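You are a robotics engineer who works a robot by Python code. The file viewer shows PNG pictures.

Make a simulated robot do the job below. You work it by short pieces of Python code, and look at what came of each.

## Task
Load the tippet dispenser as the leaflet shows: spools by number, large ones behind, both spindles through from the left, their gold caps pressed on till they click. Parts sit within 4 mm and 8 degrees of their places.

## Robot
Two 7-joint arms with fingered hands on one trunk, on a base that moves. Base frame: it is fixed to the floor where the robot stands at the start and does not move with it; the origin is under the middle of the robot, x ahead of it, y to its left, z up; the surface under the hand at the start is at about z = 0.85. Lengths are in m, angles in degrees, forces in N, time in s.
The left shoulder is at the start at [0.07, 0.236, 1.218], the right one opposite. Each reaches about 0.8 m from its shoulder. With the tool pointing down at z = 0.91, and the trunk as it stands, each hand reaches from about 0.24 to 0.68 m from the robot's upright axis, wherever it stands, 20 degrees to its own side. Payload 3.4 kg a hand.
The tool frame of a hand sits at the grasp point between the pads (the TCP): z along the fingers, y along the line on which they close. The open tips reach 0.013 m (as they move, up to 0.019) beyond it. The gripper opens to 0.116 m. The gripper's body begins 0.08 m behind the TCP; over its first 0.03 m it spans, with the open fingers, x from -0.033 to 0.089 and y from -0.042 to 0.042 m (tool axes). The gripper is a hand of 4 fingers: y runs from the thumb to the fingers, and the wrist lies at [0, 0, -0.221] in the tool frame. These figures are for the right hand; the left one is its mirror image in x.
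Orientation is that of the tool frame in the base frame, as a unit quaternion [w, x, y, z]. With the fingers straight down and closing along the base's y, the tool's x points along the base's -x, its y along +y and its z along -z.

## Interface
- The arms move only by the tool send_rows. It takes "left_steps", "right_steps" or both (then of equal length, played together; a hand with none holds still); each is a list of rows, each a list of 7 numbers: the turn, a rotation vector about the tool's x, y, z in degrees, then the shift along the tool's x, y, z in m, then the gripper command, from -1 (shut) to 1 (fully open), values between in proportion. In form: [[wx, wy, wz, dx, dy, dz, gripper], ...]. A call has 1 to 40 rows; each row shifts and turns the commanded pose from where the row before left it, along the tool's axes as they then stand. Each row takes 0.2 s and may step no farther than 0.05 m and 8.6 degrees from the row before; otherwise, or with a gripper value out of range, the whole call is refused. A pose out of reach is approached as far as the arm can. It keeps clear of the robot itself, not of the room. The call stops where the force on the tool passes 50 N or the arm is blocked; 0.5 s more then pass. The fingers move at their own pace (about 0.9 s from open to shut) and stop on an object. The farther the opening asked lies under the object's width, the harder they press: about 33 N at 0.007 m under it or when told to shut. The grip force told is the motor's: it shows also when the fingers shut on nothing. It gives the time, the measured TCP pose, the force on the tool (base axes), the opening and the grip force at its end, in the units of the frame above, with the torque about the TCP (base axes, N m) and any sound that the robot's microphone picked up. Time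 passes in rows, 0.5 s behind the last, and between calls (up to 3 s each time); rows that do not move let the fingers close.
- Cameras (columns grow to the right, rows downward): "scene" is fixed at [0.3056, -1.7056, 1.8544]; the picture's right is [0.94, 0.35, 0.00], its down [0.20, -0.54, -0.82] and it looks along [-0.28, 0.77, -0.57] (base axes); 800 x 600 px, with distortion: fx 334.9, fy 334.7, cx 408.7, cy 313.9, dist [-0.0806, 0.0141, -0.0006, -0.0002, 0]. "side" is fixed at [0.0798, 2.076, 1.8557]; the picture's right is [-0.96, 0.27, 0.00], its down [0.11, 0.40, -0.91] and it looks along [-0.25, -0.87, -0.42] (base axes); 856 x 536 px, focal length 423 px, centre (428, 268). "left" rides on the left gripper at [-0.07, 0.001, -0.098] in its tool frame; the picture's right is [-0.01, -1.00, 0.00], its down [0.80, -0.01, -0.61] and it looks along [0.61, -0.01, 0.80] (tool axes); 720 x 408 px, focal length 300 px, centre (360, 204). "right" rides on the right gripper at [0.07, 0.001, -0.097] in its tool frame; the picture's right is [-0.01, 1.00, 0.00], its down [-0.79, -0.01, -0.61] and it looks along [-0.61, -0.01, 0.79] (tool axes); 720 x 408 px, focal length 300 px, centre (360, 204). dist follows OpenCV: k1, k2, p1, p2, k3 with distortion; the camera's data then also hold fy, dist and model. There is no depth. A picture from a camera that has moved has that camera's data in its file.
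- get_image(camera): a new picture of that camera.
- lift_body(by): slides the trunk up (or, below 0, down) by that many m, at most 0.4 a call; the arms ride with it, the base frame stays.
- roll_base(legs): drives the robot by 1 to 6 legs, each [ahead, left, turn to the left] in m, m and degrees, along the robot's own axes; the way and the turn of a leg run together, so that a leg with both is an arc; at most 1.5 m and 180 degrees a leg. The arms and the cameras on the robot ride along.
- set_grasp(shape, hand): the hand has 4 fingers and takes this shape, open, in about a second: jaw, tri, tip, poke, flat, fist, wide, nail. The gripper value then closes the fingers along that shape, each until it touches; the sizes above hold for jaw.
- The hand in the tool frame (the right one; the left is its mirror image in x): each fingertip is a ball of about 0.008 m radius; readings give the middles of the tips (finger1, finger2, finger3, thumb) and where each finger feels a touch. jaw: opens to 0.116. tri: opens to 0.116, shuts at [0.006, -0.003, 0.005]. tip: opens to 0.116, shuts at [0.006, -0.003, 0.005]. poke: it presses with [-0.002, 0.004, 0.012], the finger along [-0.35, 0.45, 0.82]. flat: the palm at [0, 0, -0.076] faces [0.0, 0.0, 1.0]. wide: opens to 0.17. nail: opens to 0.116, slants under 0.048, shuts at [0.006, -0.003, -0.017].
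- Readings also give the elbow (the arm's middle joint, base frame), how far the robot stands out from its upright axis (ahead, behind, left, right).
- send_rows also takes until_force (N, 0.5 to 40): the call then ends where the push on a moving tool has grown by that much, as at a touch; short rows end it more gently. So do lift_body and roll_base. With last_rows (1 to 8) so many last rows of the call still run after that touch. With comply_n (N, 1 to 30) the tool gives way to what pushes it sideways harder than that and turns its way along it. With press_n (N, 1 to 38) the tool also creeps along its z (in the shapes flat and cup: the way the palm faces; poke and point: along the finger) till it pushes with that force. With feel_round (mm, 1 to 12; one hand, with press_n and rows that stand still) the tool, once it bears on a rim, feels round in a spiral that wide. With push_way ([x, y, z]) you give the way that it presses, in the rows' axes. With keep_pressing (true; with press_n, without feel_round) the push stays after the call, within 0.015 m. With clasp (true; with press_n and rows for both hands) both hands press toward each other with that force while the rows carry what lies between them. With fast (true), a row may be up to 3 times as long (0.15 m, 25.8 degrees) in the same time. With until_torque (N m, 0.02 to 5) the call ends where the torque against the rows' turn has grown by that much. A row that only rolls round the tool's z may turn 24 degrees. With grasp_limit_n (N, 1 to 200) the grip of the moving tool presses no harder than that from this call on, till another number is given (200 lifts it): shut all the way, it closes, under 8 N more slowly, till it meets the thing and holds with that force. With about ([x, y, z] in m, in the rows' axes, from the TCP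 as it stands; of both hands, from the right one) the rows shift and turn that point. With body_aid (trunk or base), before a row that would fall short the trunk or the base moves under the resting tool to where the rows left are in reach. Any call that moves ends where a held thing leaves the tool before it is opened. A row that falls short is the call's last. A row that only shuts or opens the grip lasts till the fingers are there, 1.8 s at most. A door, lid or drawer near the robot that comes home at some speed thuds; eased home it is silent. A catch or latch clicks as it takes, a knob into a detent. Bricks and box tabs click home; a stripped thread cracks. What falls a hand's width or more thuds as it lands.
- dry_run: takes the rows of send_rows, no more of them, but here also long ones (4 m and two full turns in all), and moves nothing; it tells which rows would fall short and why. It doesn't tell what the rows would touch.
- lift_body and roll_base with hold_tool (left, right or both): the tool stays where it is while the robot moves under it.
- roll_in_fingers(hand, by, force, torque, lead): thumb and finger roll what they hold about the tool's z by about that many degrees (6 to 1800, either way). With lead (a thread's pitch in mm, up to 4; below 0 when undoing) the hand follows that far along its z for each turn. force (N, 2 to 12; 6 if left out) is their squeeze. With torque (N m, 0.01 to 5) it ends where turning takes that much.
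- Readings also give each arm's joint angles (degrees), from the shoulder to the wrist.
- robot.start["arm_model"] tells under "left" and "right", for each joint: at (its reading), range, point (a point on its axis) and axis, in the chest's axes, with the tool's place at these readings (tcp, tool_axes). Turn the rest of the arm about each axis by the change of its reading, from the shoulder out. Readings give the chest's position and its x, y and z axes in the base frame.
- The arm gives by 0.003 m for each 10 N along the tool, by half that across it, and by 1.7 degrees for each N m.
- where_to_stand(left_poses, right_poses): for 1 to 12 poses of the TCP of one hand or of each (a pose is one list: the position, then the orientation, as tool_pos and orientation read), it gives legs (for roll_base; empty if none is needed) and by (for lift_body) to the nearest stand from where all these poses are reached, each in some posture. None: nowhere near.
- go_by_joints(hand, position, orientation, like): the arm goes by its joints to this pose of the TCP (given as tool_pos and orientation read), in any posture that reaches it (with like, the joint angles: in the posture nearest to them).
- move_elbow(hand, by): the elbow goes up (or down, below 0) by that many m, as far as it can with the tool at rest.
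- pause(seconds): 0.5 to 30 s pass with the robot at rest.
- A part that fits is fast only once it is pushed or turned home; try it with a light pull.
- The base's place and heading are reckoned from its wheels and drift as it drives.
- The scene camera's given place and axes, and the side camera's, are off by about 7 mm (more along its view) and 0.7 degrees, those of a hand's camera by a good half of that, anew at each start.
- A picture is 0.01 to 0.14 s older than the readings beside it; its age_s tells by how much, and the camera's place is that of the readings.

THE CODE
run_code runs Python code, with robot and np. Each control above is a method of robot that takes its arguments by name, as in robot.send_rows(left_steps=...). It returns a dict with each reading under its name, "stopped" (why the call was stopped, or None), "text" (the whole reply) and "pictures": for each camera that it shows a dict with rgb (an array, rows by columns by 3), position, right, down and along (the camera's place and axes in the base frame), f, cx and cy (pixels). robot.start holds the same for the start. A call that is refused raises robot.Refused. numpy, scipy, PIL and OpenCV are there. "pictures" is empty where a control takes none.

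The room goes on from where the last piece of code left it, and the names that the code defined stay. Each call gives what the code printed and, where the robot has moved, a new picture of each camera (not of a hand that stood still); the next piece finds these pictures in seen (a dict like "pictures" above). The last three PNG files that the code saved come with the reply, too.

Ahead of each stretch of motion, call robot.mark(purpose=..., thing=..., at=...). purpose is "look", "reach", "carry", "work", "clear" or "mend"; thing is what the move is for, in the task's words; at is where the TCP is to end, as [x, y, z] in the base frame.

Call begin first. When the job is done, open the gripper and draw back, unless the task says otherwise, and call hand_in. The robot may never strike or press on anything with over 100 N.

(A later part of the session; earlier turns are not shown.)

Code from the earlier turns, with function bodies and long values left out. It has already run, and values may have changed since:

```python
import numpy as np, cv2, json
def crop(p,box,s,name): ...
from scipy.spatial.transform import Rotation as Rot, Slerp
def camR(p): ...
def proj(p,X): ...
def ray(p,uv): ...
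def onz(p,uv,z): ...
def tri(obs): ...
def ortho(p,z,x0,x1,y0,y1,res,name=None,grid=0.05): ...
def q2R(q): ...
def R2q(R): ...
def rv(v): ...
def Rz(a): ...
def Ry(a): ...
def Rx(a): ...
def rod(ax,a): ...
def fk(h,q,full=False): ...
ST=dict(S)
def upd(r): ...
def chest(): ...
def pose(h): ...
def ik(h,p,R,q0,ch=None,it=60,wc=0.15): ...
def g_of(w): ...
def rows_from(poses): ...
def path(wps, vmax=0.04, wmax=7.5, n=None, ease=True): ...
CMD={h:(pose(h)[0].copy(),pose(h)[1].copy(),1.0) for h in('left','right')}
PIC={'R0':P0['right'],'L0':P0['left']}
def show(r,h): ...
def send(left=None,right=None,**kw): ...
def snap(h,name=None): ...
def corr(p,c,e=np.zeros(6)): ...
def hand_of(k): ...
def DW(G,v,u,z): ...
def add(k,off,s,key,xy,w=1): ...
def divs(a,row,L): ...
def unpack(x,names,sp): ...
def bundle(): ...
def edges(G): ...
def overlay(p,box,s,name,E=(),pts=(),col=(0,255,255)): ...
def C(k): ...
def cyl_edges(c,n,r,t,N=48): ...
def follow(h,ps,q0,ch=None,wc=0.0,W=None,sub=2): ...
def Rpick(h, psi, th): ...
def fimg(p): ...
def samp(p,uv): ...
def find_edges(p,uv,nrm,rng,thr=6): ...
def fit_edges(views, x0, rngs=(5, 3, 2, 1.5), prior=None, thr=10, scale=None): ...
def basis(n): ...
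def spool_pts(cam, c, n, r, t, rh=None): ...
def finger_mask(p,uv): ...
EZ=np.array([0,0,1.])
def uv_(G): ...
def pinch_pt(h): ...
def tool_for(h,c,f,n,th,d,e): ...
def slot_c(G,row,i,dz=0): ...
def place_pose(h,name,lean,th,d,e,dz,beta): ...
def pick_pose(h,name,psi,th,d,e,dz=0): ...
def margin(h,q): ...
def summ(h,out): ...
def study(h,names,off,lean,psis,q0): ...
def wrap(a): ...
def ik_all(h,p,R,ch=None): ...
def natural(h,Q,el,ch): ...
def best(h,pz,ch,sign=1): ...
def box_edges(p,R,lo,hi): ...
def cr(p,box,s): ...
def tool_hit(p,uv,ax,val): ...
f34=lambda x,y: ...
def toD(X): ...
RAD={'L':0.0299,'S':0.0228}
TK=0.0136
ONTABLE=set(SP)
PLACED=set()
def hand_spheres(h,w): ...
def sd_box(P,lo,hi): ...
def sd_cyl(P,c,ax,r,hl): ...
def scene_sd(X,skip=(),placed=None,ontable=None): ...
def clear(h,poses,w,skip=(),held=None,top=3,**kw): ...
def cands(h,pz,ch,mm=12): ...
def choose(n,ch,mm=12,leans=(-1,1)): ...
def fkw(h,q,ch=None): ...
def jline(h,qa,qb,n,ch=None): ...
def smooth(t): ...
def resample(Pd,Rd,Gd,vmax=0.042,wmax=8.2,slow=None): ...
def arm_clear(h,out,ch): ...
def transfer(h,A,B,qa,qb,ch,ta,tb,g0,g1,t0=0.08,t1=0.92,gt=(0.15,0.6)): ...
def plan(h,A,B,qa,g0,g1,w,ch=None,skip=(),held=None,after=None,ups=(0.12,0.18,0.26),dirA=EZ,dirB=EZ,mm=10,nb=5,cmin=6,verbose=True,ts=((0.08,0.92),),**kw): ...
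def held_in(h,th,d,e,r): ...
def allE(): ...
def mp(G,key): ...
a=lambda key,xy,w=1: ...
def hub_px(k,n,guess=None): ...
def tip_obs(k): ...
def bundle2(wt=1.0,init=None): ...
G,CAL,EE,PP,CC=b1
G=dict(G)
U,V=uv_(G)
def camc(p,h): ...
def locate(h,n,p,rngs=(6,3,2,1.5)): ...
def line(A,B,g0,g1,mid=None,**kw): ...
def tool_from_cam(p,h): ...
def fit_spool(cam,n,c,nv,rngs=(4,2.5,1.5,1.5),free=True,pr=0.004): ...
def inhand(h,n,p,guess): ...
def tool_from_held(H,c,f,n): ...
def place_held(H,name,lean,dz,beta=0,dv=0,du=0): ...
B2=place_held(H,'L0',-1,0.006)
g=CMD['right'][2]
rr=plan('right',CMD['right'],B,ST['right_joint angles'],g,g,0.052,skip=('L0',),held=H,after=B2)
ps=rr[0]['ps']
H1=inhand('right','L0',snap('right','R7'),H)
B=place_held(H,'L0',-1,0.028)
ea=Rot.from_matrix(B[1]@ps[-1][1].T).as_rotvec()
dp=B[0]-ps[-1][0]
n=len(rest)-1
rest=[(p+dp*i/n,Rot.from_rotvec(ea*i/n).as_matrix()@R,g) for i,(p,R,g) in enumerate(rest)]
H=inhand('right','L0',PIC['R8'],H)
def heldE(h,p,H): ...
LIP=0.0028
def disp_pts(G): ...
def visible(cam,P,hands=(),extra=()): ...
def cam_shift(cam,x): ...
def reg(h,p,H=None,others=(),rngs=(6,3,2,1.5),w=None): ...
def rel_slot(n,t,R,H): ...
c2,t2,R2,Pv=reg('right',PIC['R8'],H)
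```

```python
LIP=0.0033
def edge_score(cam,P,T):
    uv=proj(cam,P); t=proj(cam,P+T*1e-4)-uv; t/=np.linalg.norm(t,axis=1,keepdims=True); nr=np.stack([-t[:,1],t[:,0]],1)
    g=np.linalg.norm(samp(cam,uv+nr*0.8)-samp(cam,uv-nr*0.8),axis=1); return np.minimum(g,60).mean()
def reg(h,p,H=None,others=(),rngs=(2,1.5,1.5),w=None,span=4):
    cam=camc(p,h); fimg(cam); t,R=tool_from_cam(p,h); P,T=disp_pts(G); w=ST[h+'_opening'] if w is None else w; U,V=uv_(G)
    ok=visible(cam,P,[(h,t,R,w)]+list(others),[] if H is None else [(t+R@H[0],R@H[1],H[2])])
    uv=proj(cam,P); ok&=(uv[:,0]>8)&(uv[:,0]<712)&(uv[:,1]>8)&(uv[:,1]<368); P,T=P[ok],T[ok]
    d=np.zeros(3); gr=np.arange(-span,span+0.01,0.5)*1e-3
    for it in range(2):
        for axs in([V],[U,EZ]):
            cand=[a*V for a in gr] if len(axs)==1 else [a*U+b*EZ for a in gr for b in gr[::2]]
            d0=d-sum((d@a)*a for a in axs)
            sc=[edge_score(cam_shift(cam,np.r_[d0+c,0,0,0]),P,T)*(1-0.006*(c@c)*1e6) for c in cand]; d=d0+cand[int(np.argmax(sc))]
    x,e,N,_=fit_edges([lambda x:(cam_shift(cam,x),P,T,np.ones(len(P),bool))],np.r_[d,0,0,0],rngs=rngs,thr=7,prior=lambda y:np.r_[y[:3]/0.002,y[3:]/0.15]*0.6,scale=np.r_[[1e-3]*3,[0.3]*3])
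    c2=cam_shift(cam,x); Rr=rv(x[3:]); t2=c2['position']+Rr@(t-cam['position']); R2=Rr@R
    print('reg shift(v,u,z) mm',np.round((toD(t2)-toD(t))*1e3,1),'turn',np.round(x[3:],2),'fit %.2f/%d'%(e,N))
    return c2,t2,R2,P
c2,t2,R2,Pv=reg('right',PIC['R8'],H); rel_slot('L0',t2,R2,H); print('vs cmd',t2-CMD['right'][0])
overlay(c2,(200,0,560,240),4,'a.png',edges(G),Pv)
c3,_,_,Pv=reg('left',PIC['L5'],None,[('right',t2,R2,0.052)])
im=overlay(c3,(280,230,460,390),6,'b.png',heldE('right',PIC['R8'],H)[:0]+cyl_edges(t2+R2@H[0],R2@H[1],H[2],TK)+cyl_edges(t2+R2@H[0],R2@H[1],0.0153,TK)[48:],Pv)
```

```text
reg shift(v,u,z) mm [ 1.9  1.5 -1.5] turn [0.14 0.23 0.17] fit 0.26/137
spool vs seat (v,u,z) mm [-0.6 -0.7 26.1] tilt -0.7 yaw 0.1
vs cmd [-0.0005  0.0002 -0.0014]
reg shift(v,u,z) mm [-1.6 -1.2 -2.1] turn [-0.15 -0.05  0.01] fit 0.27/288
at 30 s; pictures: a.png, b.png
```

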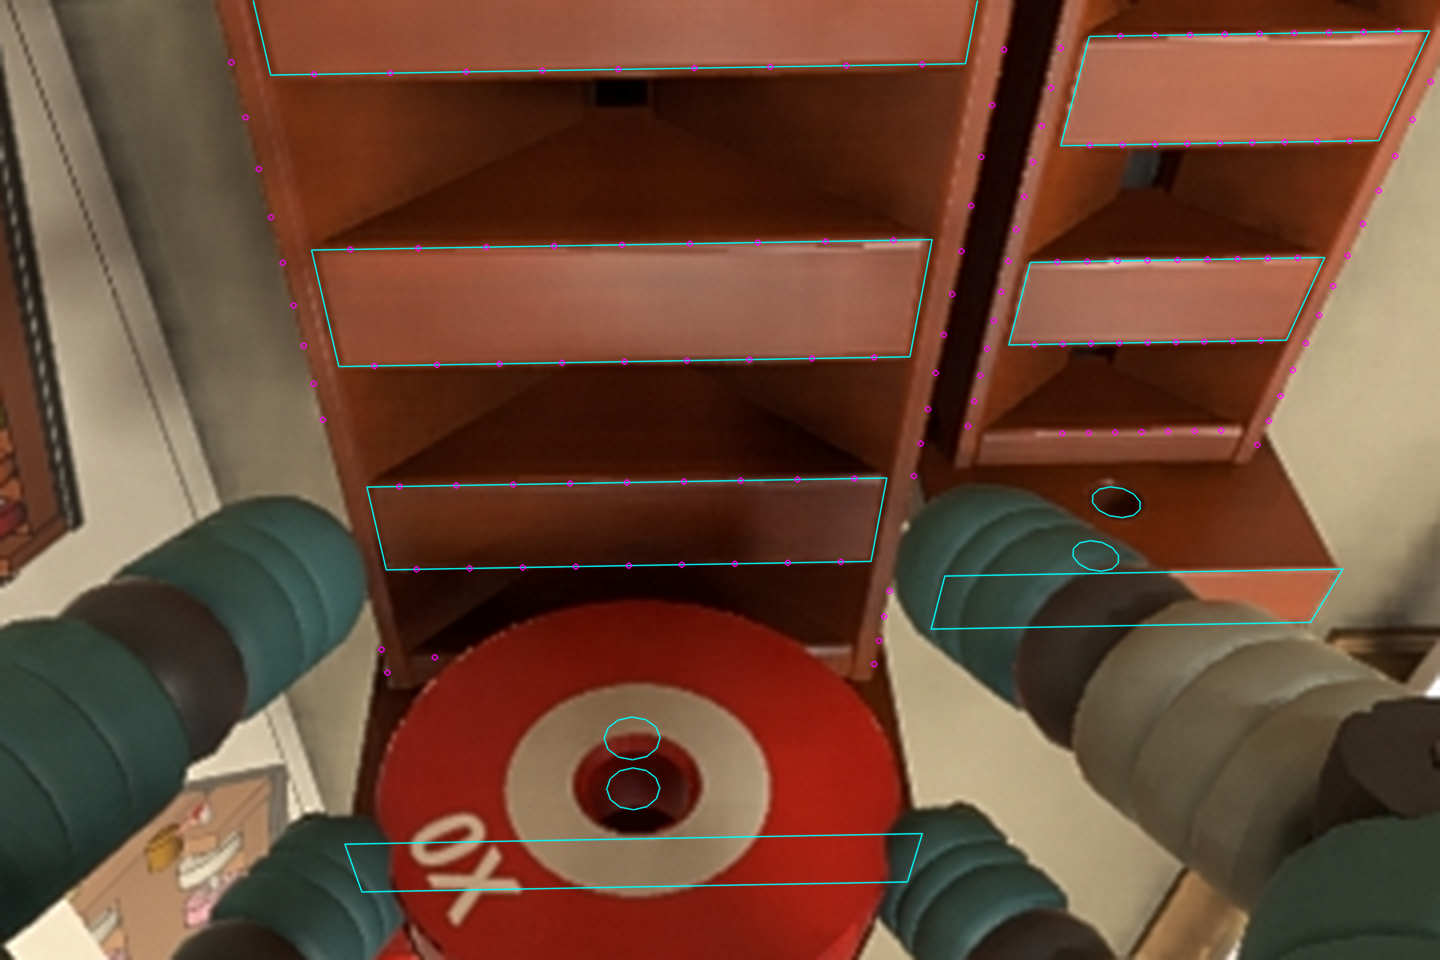

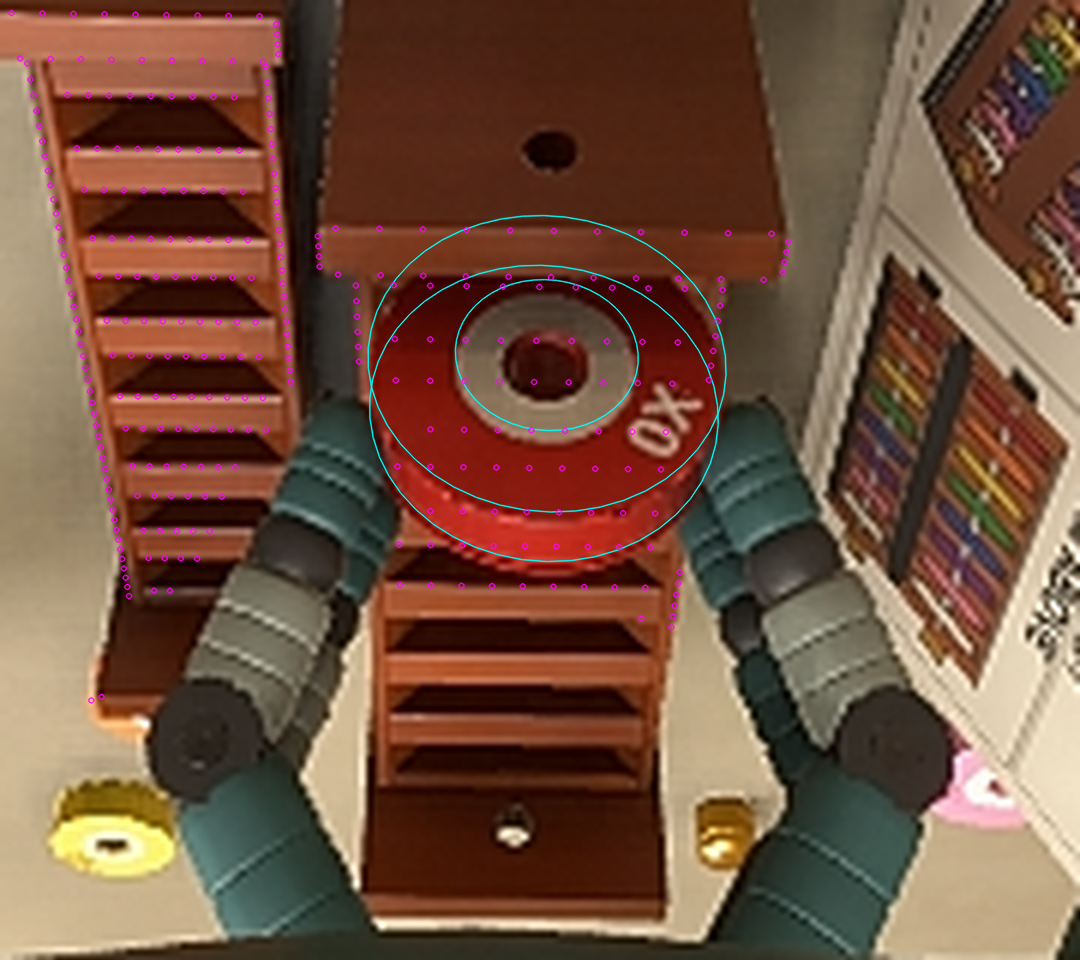

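```python
G.update(lip=0.003,zl=0.0,do=0.0003,df=0.0)
def disp_local(G):
    P=[];T=[];Nn=[]
    def put(v,u,z,t,n):
        v,u,z=np.broadcast_arrays(v,u,z); P.append(np.c_[v,u,z]); T.append(np.tile(t,(len(v),1))); Nn.append(np.tile(n,(len(v),1)))
    for row in 'RF':
        v0=0 if row=='R' else G['vF']; hd=G['hd'+row]; hw=G['hw'+row]
        for i in range(0,9):
            for lr in(1,-1):
                if (i,lr) in((0,1),(8,-1)): continue
                put(v0+np.linspace(-hd+0.004,hd-0.004,9),(4-i)*G['pitch']+lr*G['dw']/2,G['zd'+row],[1,0,0],[0,lr,0])
        for fb in(1,-1): put(v0+fb*(hd+G['lip']),np.linspace(-0.116,0.116,50),G['zd'+row]+G['zl'],[0,1,0],[fb,0,0])
        for s in(1,-1):
            for L,k in(('Li',-1),('Lo',1)): put(v0+np.linspace(-hw+0.003,hw-0.003,11),s*G[L],G['zw'+row],[1,0,0],[0,s*k,0])
            for fb in(1,-1): put(v0+fb*hw,s*np.linspace(G['Li']+0.002,G['Lo']-0.002,4),G['zw'+row],[0,1,0],[fb,0,0])
    return np.vstack(P),np.vstack(T).astype(float),np.vstack(Nn).astype(float)
def disp_for(G,o):
    P,T,Nn=disp_local(G); Rg=Rz(G['yaw']); P=DW(G,*P.T); T=T@Rg.T; Nn=Nn@Rg.T
    facing=((o-P)*Nn).sum(1)>0
    return P-np.where(facing,G['df'],G['do'])[:,None]*(Nn+EZ),T
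def vis_mask(cam,P,h,t,R,w,H=None,others=(),extra=()):
    ok=visible(cam,P,[(h,t,R,w)]+list(others),([] if H is None else [(t+R@H[0],R@H[1],H[2])])+list(extra))
    uv=proj(cam,P); return ok&(uv[:,0]>8)&(uv[:,0]<712)&(uv[:,1]>8)&(uv[:,1]<368)
t8,R8=tool_from_cam(PIC['R8'],'right')
VW={}
for k,w,Hh,oth,ex in [('L1',0.116,None,(),()),('L15',0.116,None,(),()),('L4',0.116,None,(),()),('R0',0.116,None,(),()),('R1',0.076,None,(),()),('R2',0.076,None,(),()),('R8',0.052,H,(),()),('L5',0.116,None,[('right',t8,R8,0.052)],[(t8+R8@H[0],R8@H[1],H[2])])]:
    h=hand_of(k); cam=dict(CC[k]) if k in CC else camc(PIC[k],h); fimg(cam)
    if k=='R8': cam=cam_shift(cam,np.r_[V*0.0018,0,0,0])
    if k=='L5': cam=cam_shift(cam,np.r_[V*-0.0016,0,0,0])
    P,T=disp_for(G,cam['position']); m=vis_mask(cam,P,h,*tool_from_cam(PIC[k],h),w,Hh,oth,ex); VW[k]=(cam,m); print(k,m.sum(),end=' ')
gk=['x','y','yaw','pitch','dw','Li','Lo','vF','zdR','zdF','hdR','hdF','zwR','zwF','hwR','hwF','lip','zl','do','df']; gs=np.array([.001,.001,.1,.00005,.001,.0005,.0005,.0005,.001,.001,.0002,.0002,.001,.001,.001,.001,.001,.001,.001,.001]); g0=np.array([G[k] for k in gk]); g0[3]=0.02997
vn=list(VW)
def Gof(x): d=dict(G); d.update(zip(gk,x[:len(gk)])); return d
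def mk(i,k):
    def v(x):
        cam=cam_shift(VW[k][0],x[20+6*i:26+6*i]); P,T=disp_for(Gof(x),VW[k][0]['position']); m=VW[k][1]; return cam,P[m],T[m],np.ones(m.sum(),bool)
    return v
ps_=np.tile(np.r_[[0.001]*3,[0.1]*3],len(vn))
x,e,N,TT_=fit_edges([mk(i,k) for i,k in enumerate(vn)],np.r_[g0,np.zeros(6*len(vn))],rngs=(2,1.5,1.5),thr=7,prior=lambda y:0.4*np.r_[(y[:20]-g0)/gs,y[20:]/ps_],scale=np.r_[gs,ps_])
print(e,N); print({k:round(float(a),5) for k,a in zip(gk,x)})
for i,k in enumerate(vn): print(k,np.round(x[20+6*i:23+6*i]*1e3,1),np.round(x[23+6*i:26+6*i],2))
G2=Gof(x); c8=cam_shift(VW['R8'][0],x[20+36:26+36]); c5=cam_shift(VW['L5'][0],x[20+42:26+42])
def spool_via(cam,k,h,H):
    c0_=camc(PIC[k],h); t,R=tool_from_cam(PIC[k],h); Rr=camR(cam).T@camR(c0_); return cam['position']+Rr@(t-c0_['position']),Rr@R
t2,R2=spool_via(c8,'R8','right',H); Gs=G; G=G2; rel_slot('L0',t2,R2,H); G=Gs
overlay(c8,(200,0,560,240),4,'a.png',[],disp_for(G2,c8['position'])[0][VW['R8'][1]])
overlay(c5,(280,230,460,390),6,'b.png',cyl_edges(t2+R2@H[0],R2@H[1],H[2],TK)+cyl_edges(t2+R2@H[0],R2@H[1],0.0153,TK)[48:],disp_for(G2,c5['position'])[0][VW['L5'][1]])
```

```text
L1 492 L15 511 L4 399 R0 149 R1 154 R2 26 R8 147 L5 261 0.16435725089772224 2110
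{'x': 0.53959, 'y': -0.01966, 'yaw': -9.66002, 'pitch': 0.02996, 'dw': 0.01344, 'Li': 0.12018, 'Lo': 0.13193, 'vF': -0.08168, 'zdR': 0.94083, 'zdF': 0.8907, 'hdR': 0.03197, 'hdF': 0.02204, 'zwR': 0.96821, 'zwF': 0.91811, 'hwR': 0.03871, 'hwF': 0.03177, 'lip': 0.00354, 'zl': 0.00089, 'do': -0.00018, 'df': 0.00011}
L1 [ 0.  -0.2  0.7] [ 0.04 -0.05 -0.04]
L15 [0.5 0.3 0.6] [-0.02  0.09  0.06]
L4 [-0.3 -0.4 -0.8] [-0.01 -0.08  0.01]
R0 [ 0.5 -0.4  0.1] [ 0.01 -0.05 -0.04]
R1 [-0.4 -0.1 -0.5] [ 0.04 -0.13  0.02]
R2 [-0.2  0.1  0.1] [ 0.02 -0.01  0.01]
R8 [-0.1  0.7  0.5] [ 0.03 -0.06 -0.03]
L5 [ 0.   0.1 -0.4] [-0.   -0.01  0.01]
spool vs seat (v,u,z) mm [-0.7 -1.8 28.1] tilt -0.8 yaw 0.3
at 30 s; pictures: a.png, b.png
```

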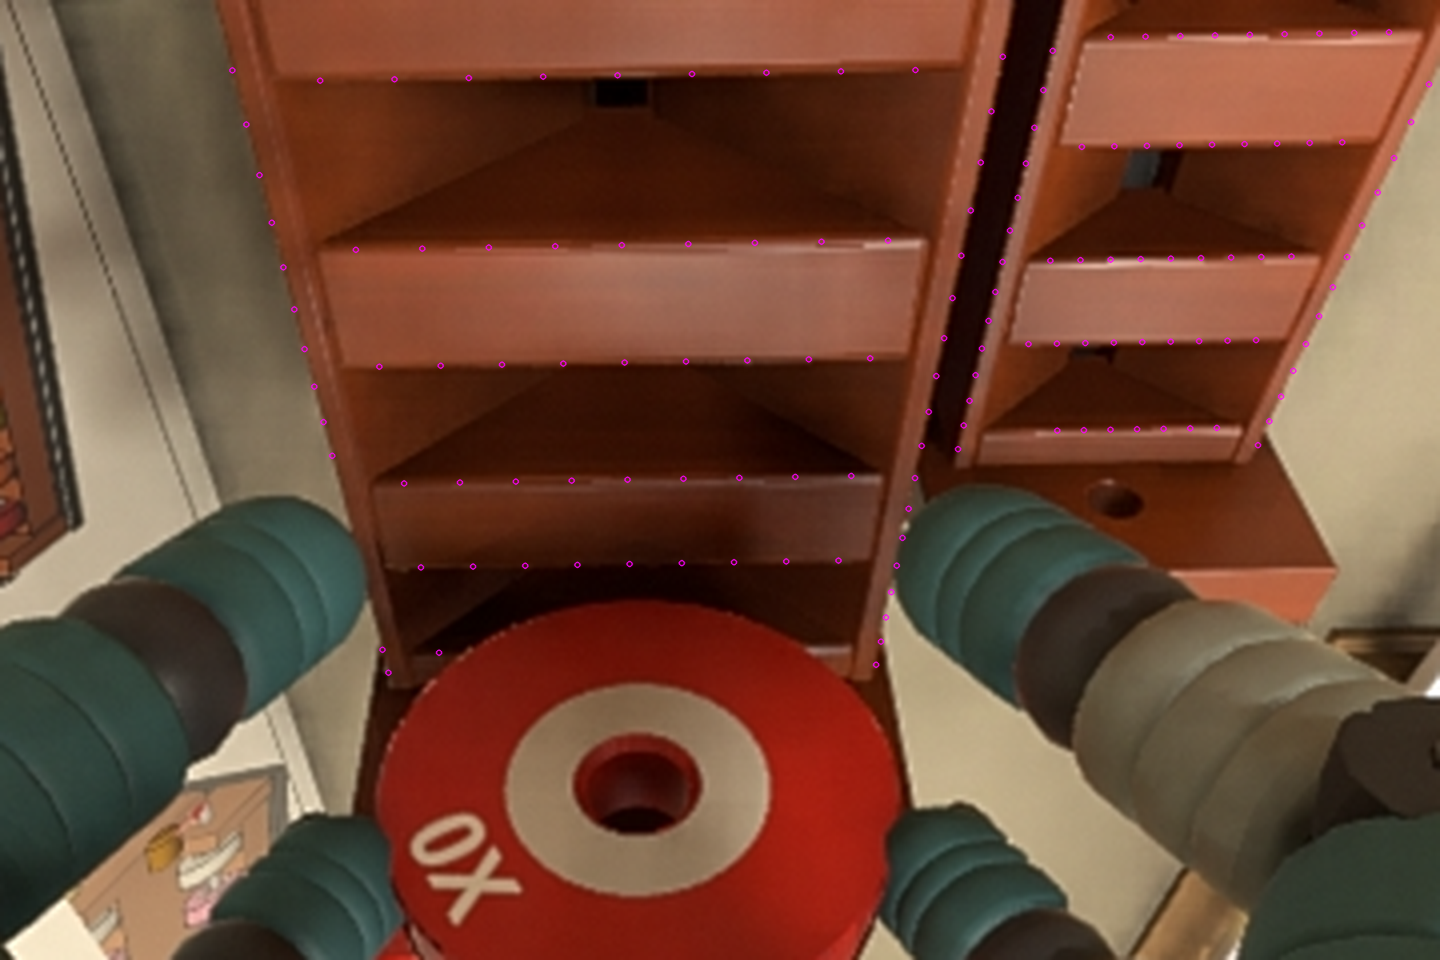

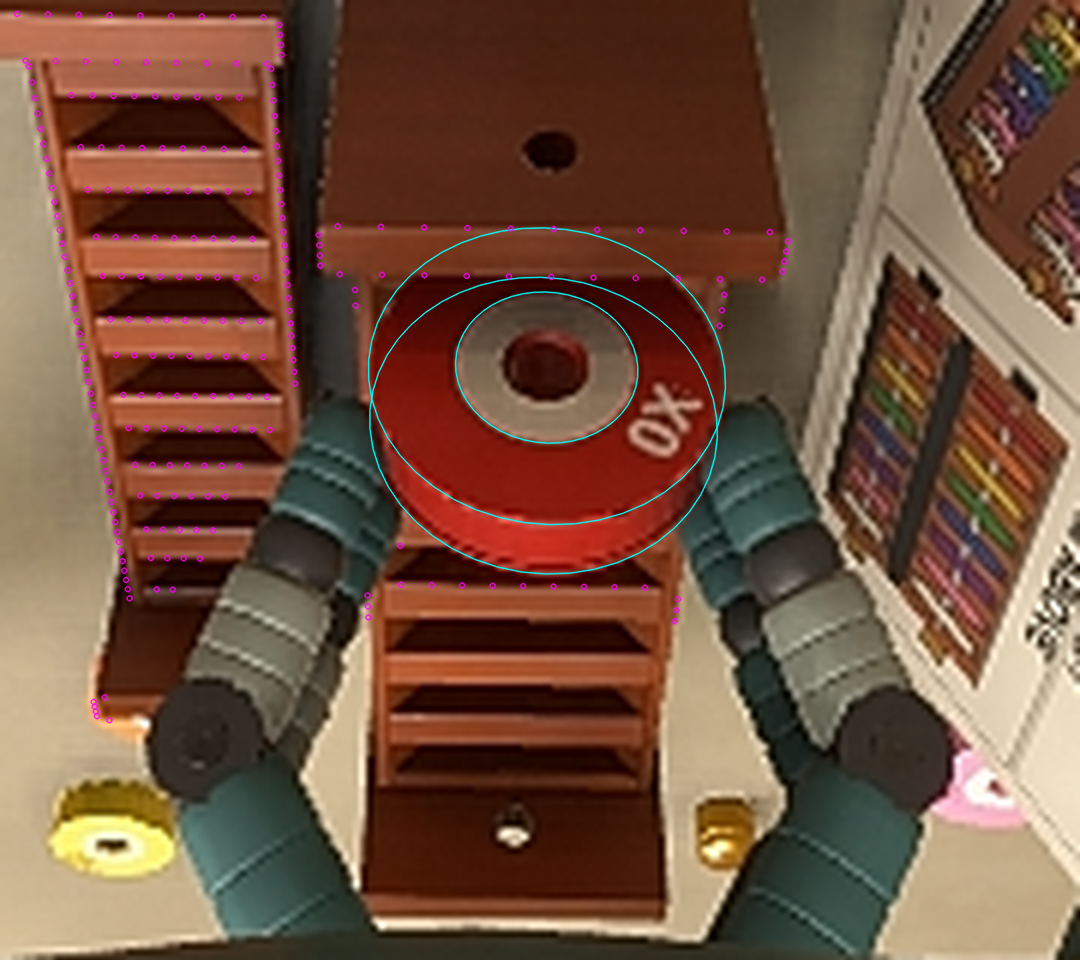

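```python
G=G2; U,V=uv_(G)
REF={'right':(PIC['R6'],PIC['R6']['tool']),'left':(PIC['L5'],PIC['L5']['tool'])}
def tool_from_cam(p,h):
    ref,(t0,R0_)=REF[h]; R=camR(p).T@camR(ref)@R0_; U_,_,Vt=np.linalg.svd(R); R=U_@Vt
    return p['position']-R@(R0_.T@(ref['position']-t0)),R
for h in REF:
    ref,(t0,R0_)=REF[h]; print(h,R0_.T@(ref['position']-t0))
for k in PIC:
    t,R=PIC[k]['tool']; print(k,np.round(R.T@(PIC[k]['position']-t)*1e3,1),end=' ')
print()
def reg(h,p,H=None,others=(),rngs=(2,1.5,1.5),w=None,span=3,quiet=False):
    cam=camc(p,h); fimg(cam); t,R=tool_from_cam(p,h); P,T=disp_for(G,cam['position']); w=ST[h+'_opening'] if w is None else w; U,V=uv_(G)
    ok=vis_mask(cam,P,h,t,R,w,H,others); P,T=P[ok],T[ok]
    d=np.zeros(3); gr=np.arange(-span,span+0.01,0.5)*1e-3
    for it in range(2):
        for axs in([V],[U,EZ]):
            cand=[a*V for a in gr] if len(axs)==1 else [a*U+b*EZ for a in gr for b in gr[::2]]
            d0=d-sum((d@a)*a for a in axs)
            sc=[edge_score(cam_shift(cam,np.r_[d0+c,0,0,0]),P,T)*(1-0.01*(c@c)*1e6) for c in cand]; d=d0+cand[int(np.argmax(sc))]
    x,e,N,_=fit_edges([lambda x:(cam_shift(cam,x),P,T,np.ones(len(P),bool))],np.r_[d,0,0,0],rngs=rngs,thr=7,prior=lambda y:np.r_[y[:3]/0.001,y[3:]/0.1]*0.5,scale=np.r_[[1e-3]*3,[0.3]*3])
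    c2=cam_shift(cam,x); Rr=rv(x[3:]); t2=c2['position']+Rr@(t-cam['position']); R2=Rr@R
    if not quiet: print('reg shift(v,u,z) mm',np.round((toD(t2)-toD(t))*1e3,1),'turn',np.round(x[3:],2),'fit %.2f/%d'%(e,N))
    return c2,t2,R2,P
H=inhand('right','L0',PIC['R8'],H); c2,t2,R2,Pv=reg('right',PIC['R8'],H); o=rel_slot('L0',t2,R2,H)
def insertion(h,n,H,t2,R2,lean,dz,beta=0,dv=0,du=0,step=0.005):
    # aim = wanted true pose, less the error now seen between aim and true pose
    p,R,g=CMD[h]; B=place_held(H,n,lean,dz,beta,dv,du); Bp=B[0]-(t2-p); BR=(R@R2.T)@B[1]
    drop=p[2]-Bp[2]; N=max(3,int(np.ceil(drop/step))+1); fr=Slerp([0,1],Rot.from_matrix(np.array([R,BR]))); ps=[(p,R,g)]
    for i in range(1,N+1):
        a=min(1,i/1.0); z=(i-0.6)/(N-0.6); q=p+(Bp-p)*a; q[2]=p[2]-drop*z; ps.append((q,fr(a).as_matrix(),g))
    return ps
ps=insertion('right','L0',H,t2,R2,-1,0.004); print(np.round(np.array(rows_from(ps)),4)); print(clear('right',ps,0.052,('L0',)))
```

```text
right [ 0.0684  0.0001 -0.0966]
left [-0.0697  0.0006 -0.0967]
R0 [ 69.1  -0.5 -96.7] L0 [-69.9   0.9 -98. ] L1 [-69.4   1.8 -97.8] L15 [-70.3   1.6 -98.1] L2 [-69.8   1.9 -97.8] R1 [ 71.4  -0.1 -97.7] L3 [-70.    0.5 -96.7] R2 [ 69.8   2.  -96.7] L4 [-69.8   0.9 -96.5] R3 [ 70.3   0.6 -98.1] R4 [ 69.7  -0.3 -97.9] R5 [ 68.3   0.1 -96.7] R6 [ 68.4   0.1 -96.6] R7 [ 69.8  -0.1 -97.8] R8 [ 71.9   1.8 -97.2] L5 [-69.7   0.6 -96.7] 
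in hand: th 73.0 side 0.2 d 9.3 e 3.7 y -0.2 fit 0.13/139
reg shift(v,u,z) mm [1.8 0.7 0.5] turn [ 0.02 -0.05 -0.04] fit 0.14/139
spool vs seat (v,u,z) mm [-0.6 -1.7 28. ] tilt -0.8 yaw 0.3
[[ 0.0836 -0.7974 -0.3076 -0.001  -0.0007  0.0022 -0.1379]
 [ 0.      0.      0.      0.0013  0.      0.0043 -0.1379]
 [ 0.      0.      0.      0.0013  0.      0.0043 -0.1379]
 [ 0.      0.      0.      0.0013  0.      0.0043 -0.1379]
 [ 0.      0.      0.      0.0013  0.      0.0043 -0.1379]
 [ 0.      0.      0.      0.0013  0.      0.0043 -0.1379]]
[(3.5, 'rear'), (9.4, 'endR'), (43.2, 'endF')]
at 30 s; pictures: none, as the robot has not moved
```

```python
MOUNT={}
for h,pos in(('right',[0.0698,0.0007,-0.0972]),('left',[-0.0698,0.0011,-0.0976])):
    Rm=Rot.from_matrix(np.array([PIC[k]['tool'][1].T@camR(PIC[k]).T for k in PIC if hand_of(k)==h])).mean().as_matrix(); MOUNT[h]=(np.array(pos),Rm)
def tool_from_cam(p,h):
    R=camR(p).T@MOUNT[h][1].T; U_,_,Vt=np.linalg.svd(R); R=U_@Vt
    return p['position']-R@MOUNT[h][0],R
H=inhand('right','L0',PIC['R8'],H); c2,t2,R2,Pv=reg('right',PIC['R8'],H); print('true - aim',t2-CMD['right'][0])
ps=insertion('right','L0',H,t2,R2,-1,0.004); print(clear('right',ps,0.052,('L0',)))
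robot.mark(purpose='carry',thing='large spool 0X',at=ps[-1][0].tolist())
r=send(right=ps,until_force=3); print(ST.get('right_touch'))
snap('right','R9'); c2,t2,R2,Pv=reg('right',PIC['R9'],H); H9=inhand('right','L0',PIC['R9'],H); rel_slot('L0',t2,R2,H9)
overlay(c2,(160,20,560,330),3.5,'a.png',cyl_edges(t2+R2@H[0],R2@H[1],H[2],TK),Pv)
```

```text
in hand: th 73.0 side 0.2 d 9.2 e 2.3 y 0.6 fit 0.13/139
reg shift(v,u,z) mm [1.8 0.7 0.5] turn [ 0.02 -0.06 -0.04] fit 0.14/141
true - aim [ 0.0004 -0.      0.0002]
[(3.6, 'rear'), (9.4, 'endR'), (43.3, 'endF')]
right t 32.1 stopped None pos [0.5544 0.0618 0.9621] err mm [ 0.7 -0.3 -0.7] deg [-0.2 -0.1 -0. ] F [0.0, 0.1, -0.7] open 0.0499 grip 0.1 q [98.5, 14.3, -107.1, 90.1, -79.3, 58.4, 81.7]
   > right_touch: [-, [-0.0176, 0.0268, 0.0076], [-0.0172, -0.0286, 0.0052], -]
[None, [-0.0176, 0.0268, 0.0076], [-0.0172, -0.0286, 0.0052], None]
reg shift(v,u,z) mm [ 2.1  1.2 -0. ] turn [ 0.03 -0.04 -0.17] fit 0.18/129
in hand: th 73.3 side -0.2 d 9.8 e 2.5 y 0.3 fit 0.16/100
spool vs seat (v,u,z) mm [0.5 0.2 2.1] tilt 0.1 yaw -0.6
at 32 s; pictures: scene, right, side, a.png
```

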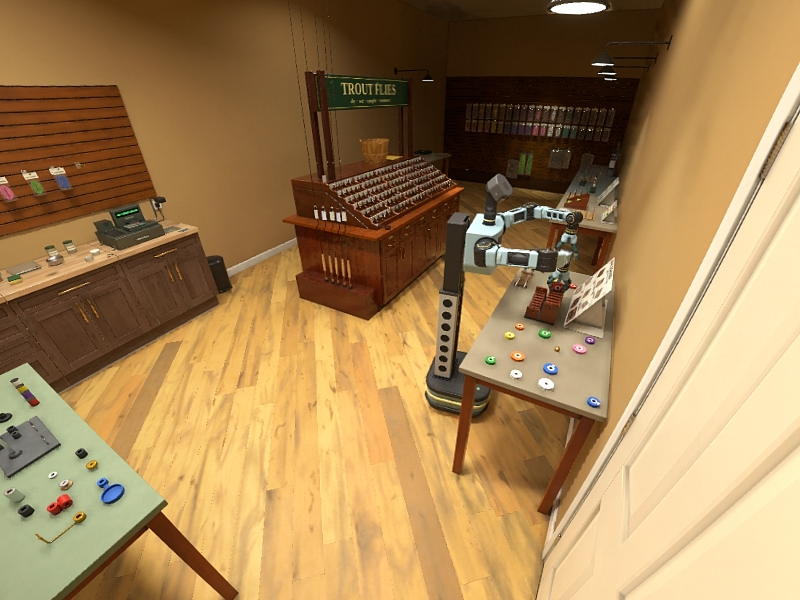

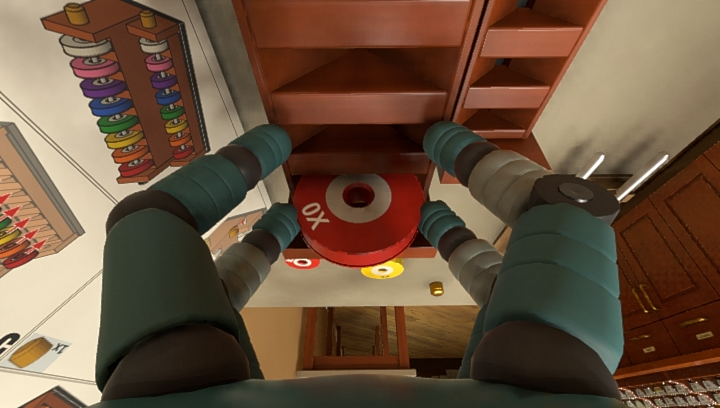

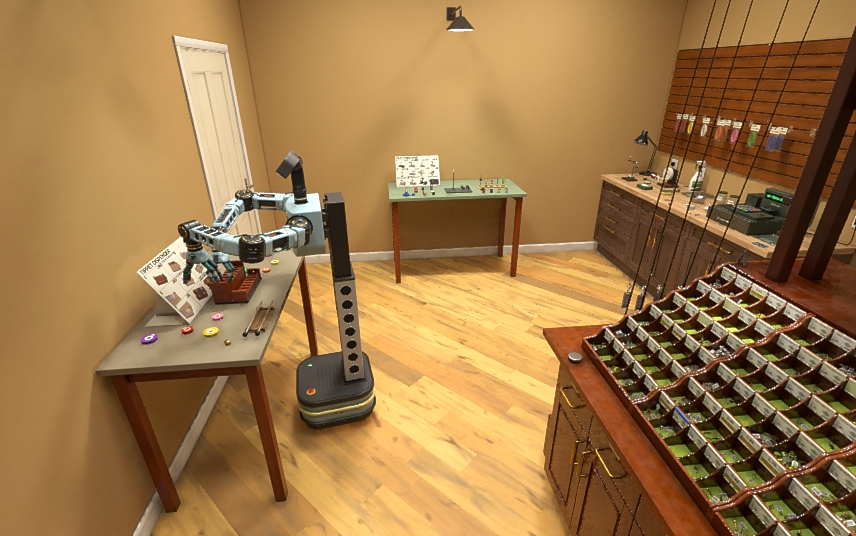

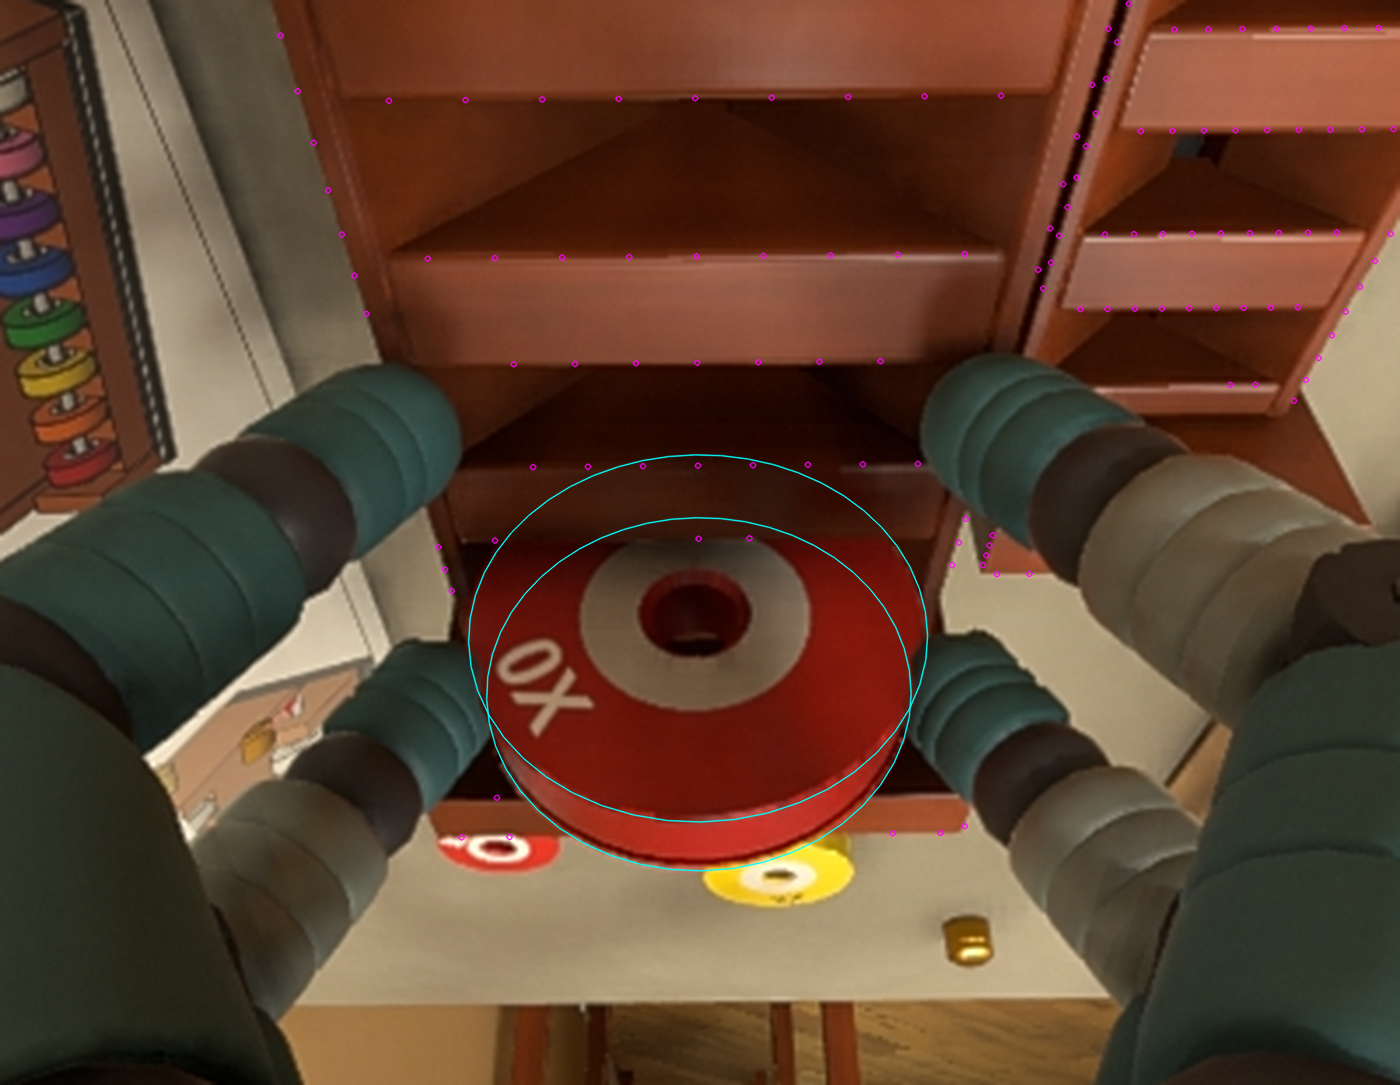

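```python
def fdir(psi): a=np.radians(psi); return np.array([np.cos(a),np.sin(a),0])
WOPEN={'L':0.072,'S':0.058}
JOB={}
def plan_hover(h,n,psis,th=70,d=0.005,e=0.0018,dirA=EZ,**kw):
    best=None; A=CMD[h]; g=g_of(WOPEN[n[0]])
    for psi in psis:
        pk=pick_pose(h,n,psi,th,d,e); c=clear(h,[pk],WOPEN[n[0]],skip=(n,),top=2); c=[x for x in c if x[1]!='table'][0]
        hov=(pk[0]+[0,0,0.028]-0.006*fdir(psi),pk[1])
        rr=plan(h,A,hov,ST[h+'_joint angles'],A[2],g,max(WOPEN[n[0]],(A[2]+1)*0.058),after=pk,verbose=False,nb=3,dirA=dirA,**kw)
        if not rr: print(' psi',psi,c,'no plan'); continue
        r=rr[0]; cost=r['cost']+max(0,14-c[0]); print(' psi',psi,c,'n',r['n'],'m %.0f j%d'%(r['m'],r['j']),r['cl'],r['clm'],r['up'],np.round(r['qend']).astype(int))
        if best is None or cost<best[0]: best=(cost,psi,r,pk)
    _,psi,r,pk=best; JOB.update(h=h,n=n,psi=psi,th=th,d=d,e=e,pk=pk); return r['ps']
NAME=lambda n:('large' if n[0]=='L' else 'small')+' spool %sX'%n[1]
def run(h,ps,**kw):
    rows=rows_from(ps); t=robot.dry_run(**{h+'_steps':rows[:40]})['text']
    if 'every row is in reach' not in t: raise RuntimeError(t)
    for i in range(0,len(ps)-1,40):
        r=send(**{h:ps[i:i+41]},**kw)
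        if r['stopped']: break
    return r
def release(h,n,w=None):
    p,R,g=CMD[h]; g1=g_of(w or WOPEN[n[0]]-0.003); robot.mark(purpose='clear',thing=NAME(n),at=(p+[0,0,0.03]).tolist())
    r=send(**{h:[(p,R,g),(p,R,g1)]}); ONTABLE.discard(n); PLACED.add(n); return r
def go_hover(ps):
    h,n=JOB['h'],JOB['n']; robot.mark(purpose='reach',thing=NAME(n),at=JOB['pk'][0].tolist()); r=run(h,ps)
    p=snap(h,'hov'); x=locate(h,n,p); JOB['x']=x
    u,v=proj(camc(p,h),x[:3]); overlay(camc(p,h),(160,80,560,330),2,'a.png',cyl_edges(x[:3]-[0,0,TK/2],EZ,RAD[n[0]],TK))
release('right','L0'); snap('left','L6')
ps=plan_hover('right','L1',[50,60,70,0])
crop(PIC['L6'],(280,230,460,390),4,'b.png')
```

```text
right t 33.4 stopped None pos [0.5544 0.0618 0.9624] err mm [ 0.7 -0.3 -0.4] deg [-0.   0.1  0.2] F [-0.5, -0.4, 0.7] open 0.0677 grip 0.0 q [98.5, 14.3, -107.1, 90.1, -79.3, 58.4, 81.7]
 psi 50 (3.7, 'S3') n 30 m 10 j3 (6.3, 'rear') (19.5, 'endR') 0.12 [  75   98 -137   77   17   72  124]
 psi 60 (15.6, 'S7') n 29 m 22 j3 (6.3, 'rear') (13.1, 'endR') 0.12 [  61   91 -125   67   16   81  124]
 psi 70 (4.2, 'S7') n 29 m 24 j6 (6.3, 'rear') (55.8, 'endR') 0.18 [  56   84 -119   57   10   91  124]
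 psi 0 (17.7, 'S3') no plan
at 33 s; pictures: scene, right, side, b.png
```

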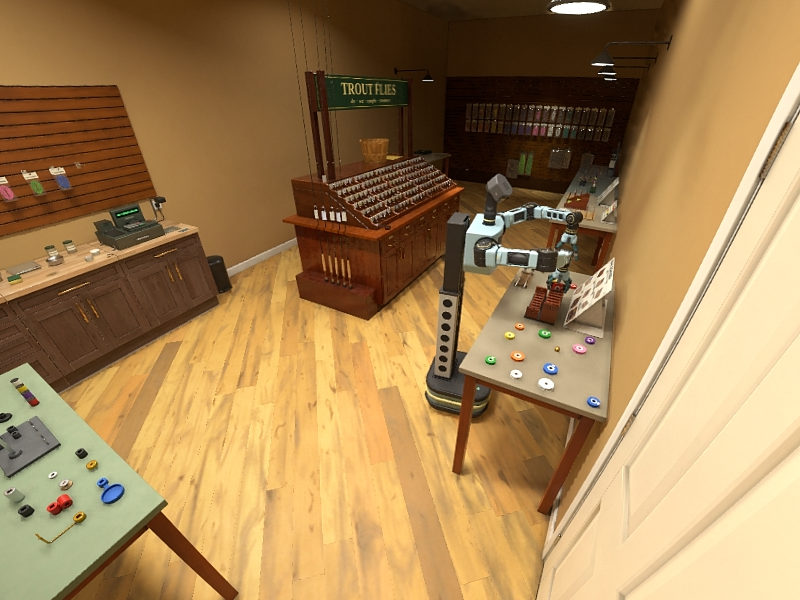

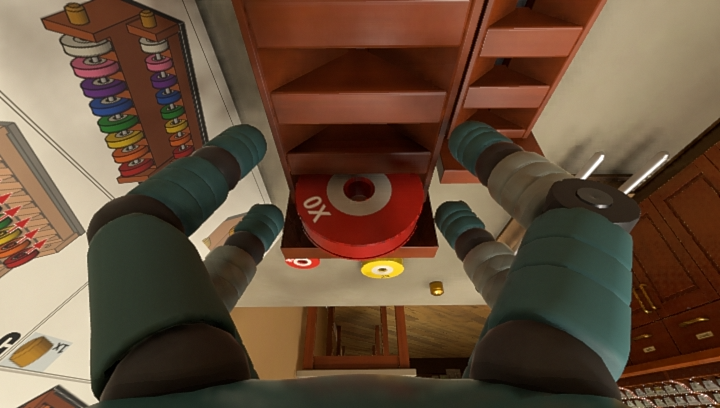

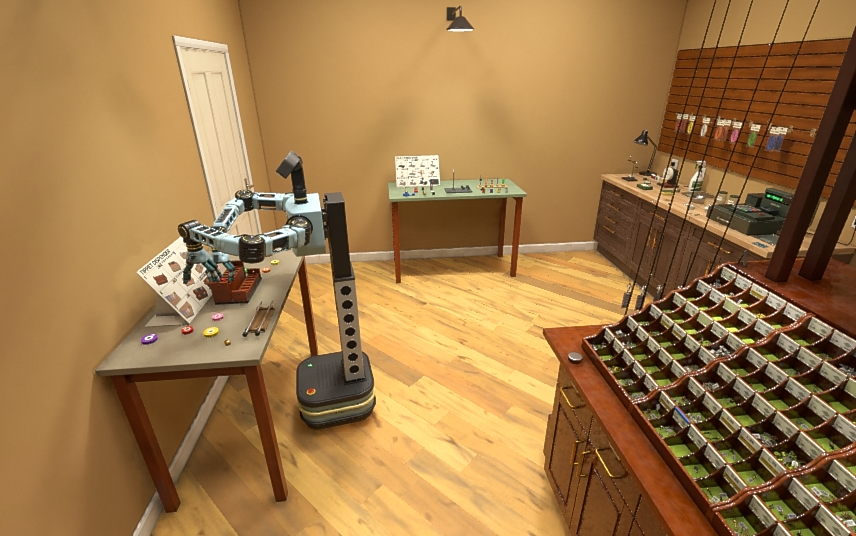

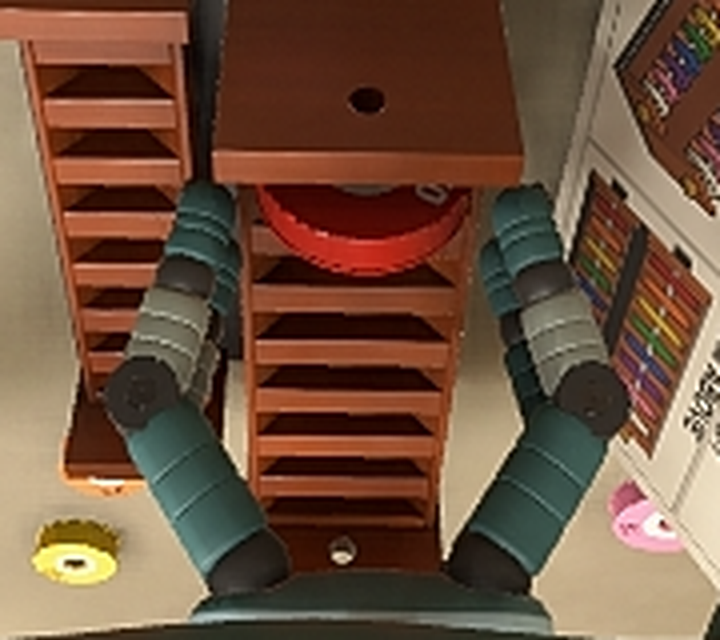

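```python
p=snap('right'); c2,t2,R2,Pv=reg('right',p)
def seated(h,n,cam):
    U,V=uv_(G); c=slot_c(G,n[0],int(n[1])); nv=U*np.sign((cam['position']-c)@U); r0=RAD[n[0]]
    def v(x):
        P,Tn,ok=spool_pts(cam,x[:3],nv,r0,TK,r0*0.511); ok[72:144]=False; ok&=P[:,2]>c[2]-0.006
        return cam,P,Tn,ok
    x,e,N,_=fit_edges([v],c,rngs=(5,3,2,1.5),prior=lambda y:(y-c)/0.01); print(n,'seat offset (v,u,z) mm',np.round((toD(x)-toD(c))*1e3,1),round(e,2),N)
seated('right','L0',c2)
ps=plan_hover('right','L1',[60],cmin=14)
go_hover(ps)
```

```text
reg shift(v,u,z) mm [ 2.   1.1 -0.1] turn [ 0.04 -0.02 -0.14] fit 0.22/161
L0 seat offset (v,u,z) mm [ 0.1  0.5 -1.7] 0.13 79
 psi 60 (15.6, 'S7') n 30 m 17 j3 (6.3, 'rear') (56.6, 'endR') 0.18 [  66   91 -130   67   15   81  124]
right t 40.4 stopped None pos [ 0.3875 -0.4768  0.908 ] err mm [-0.8  0.9  1.2] deg [-0.   0.   0.1] F [0.1, 0.2, -0.1] open 0.0703 grip 0.1 q [80.1, 99.7, -132.2, 73.6, 3.6, 79.5, 132.0]
locate L1 [ 0.3932 -0.4716  0.8638  0.0152] was [ 0.3929 -0.4697] 0.09 123
at 40 s; pictures: scene, right, side, a.png
```

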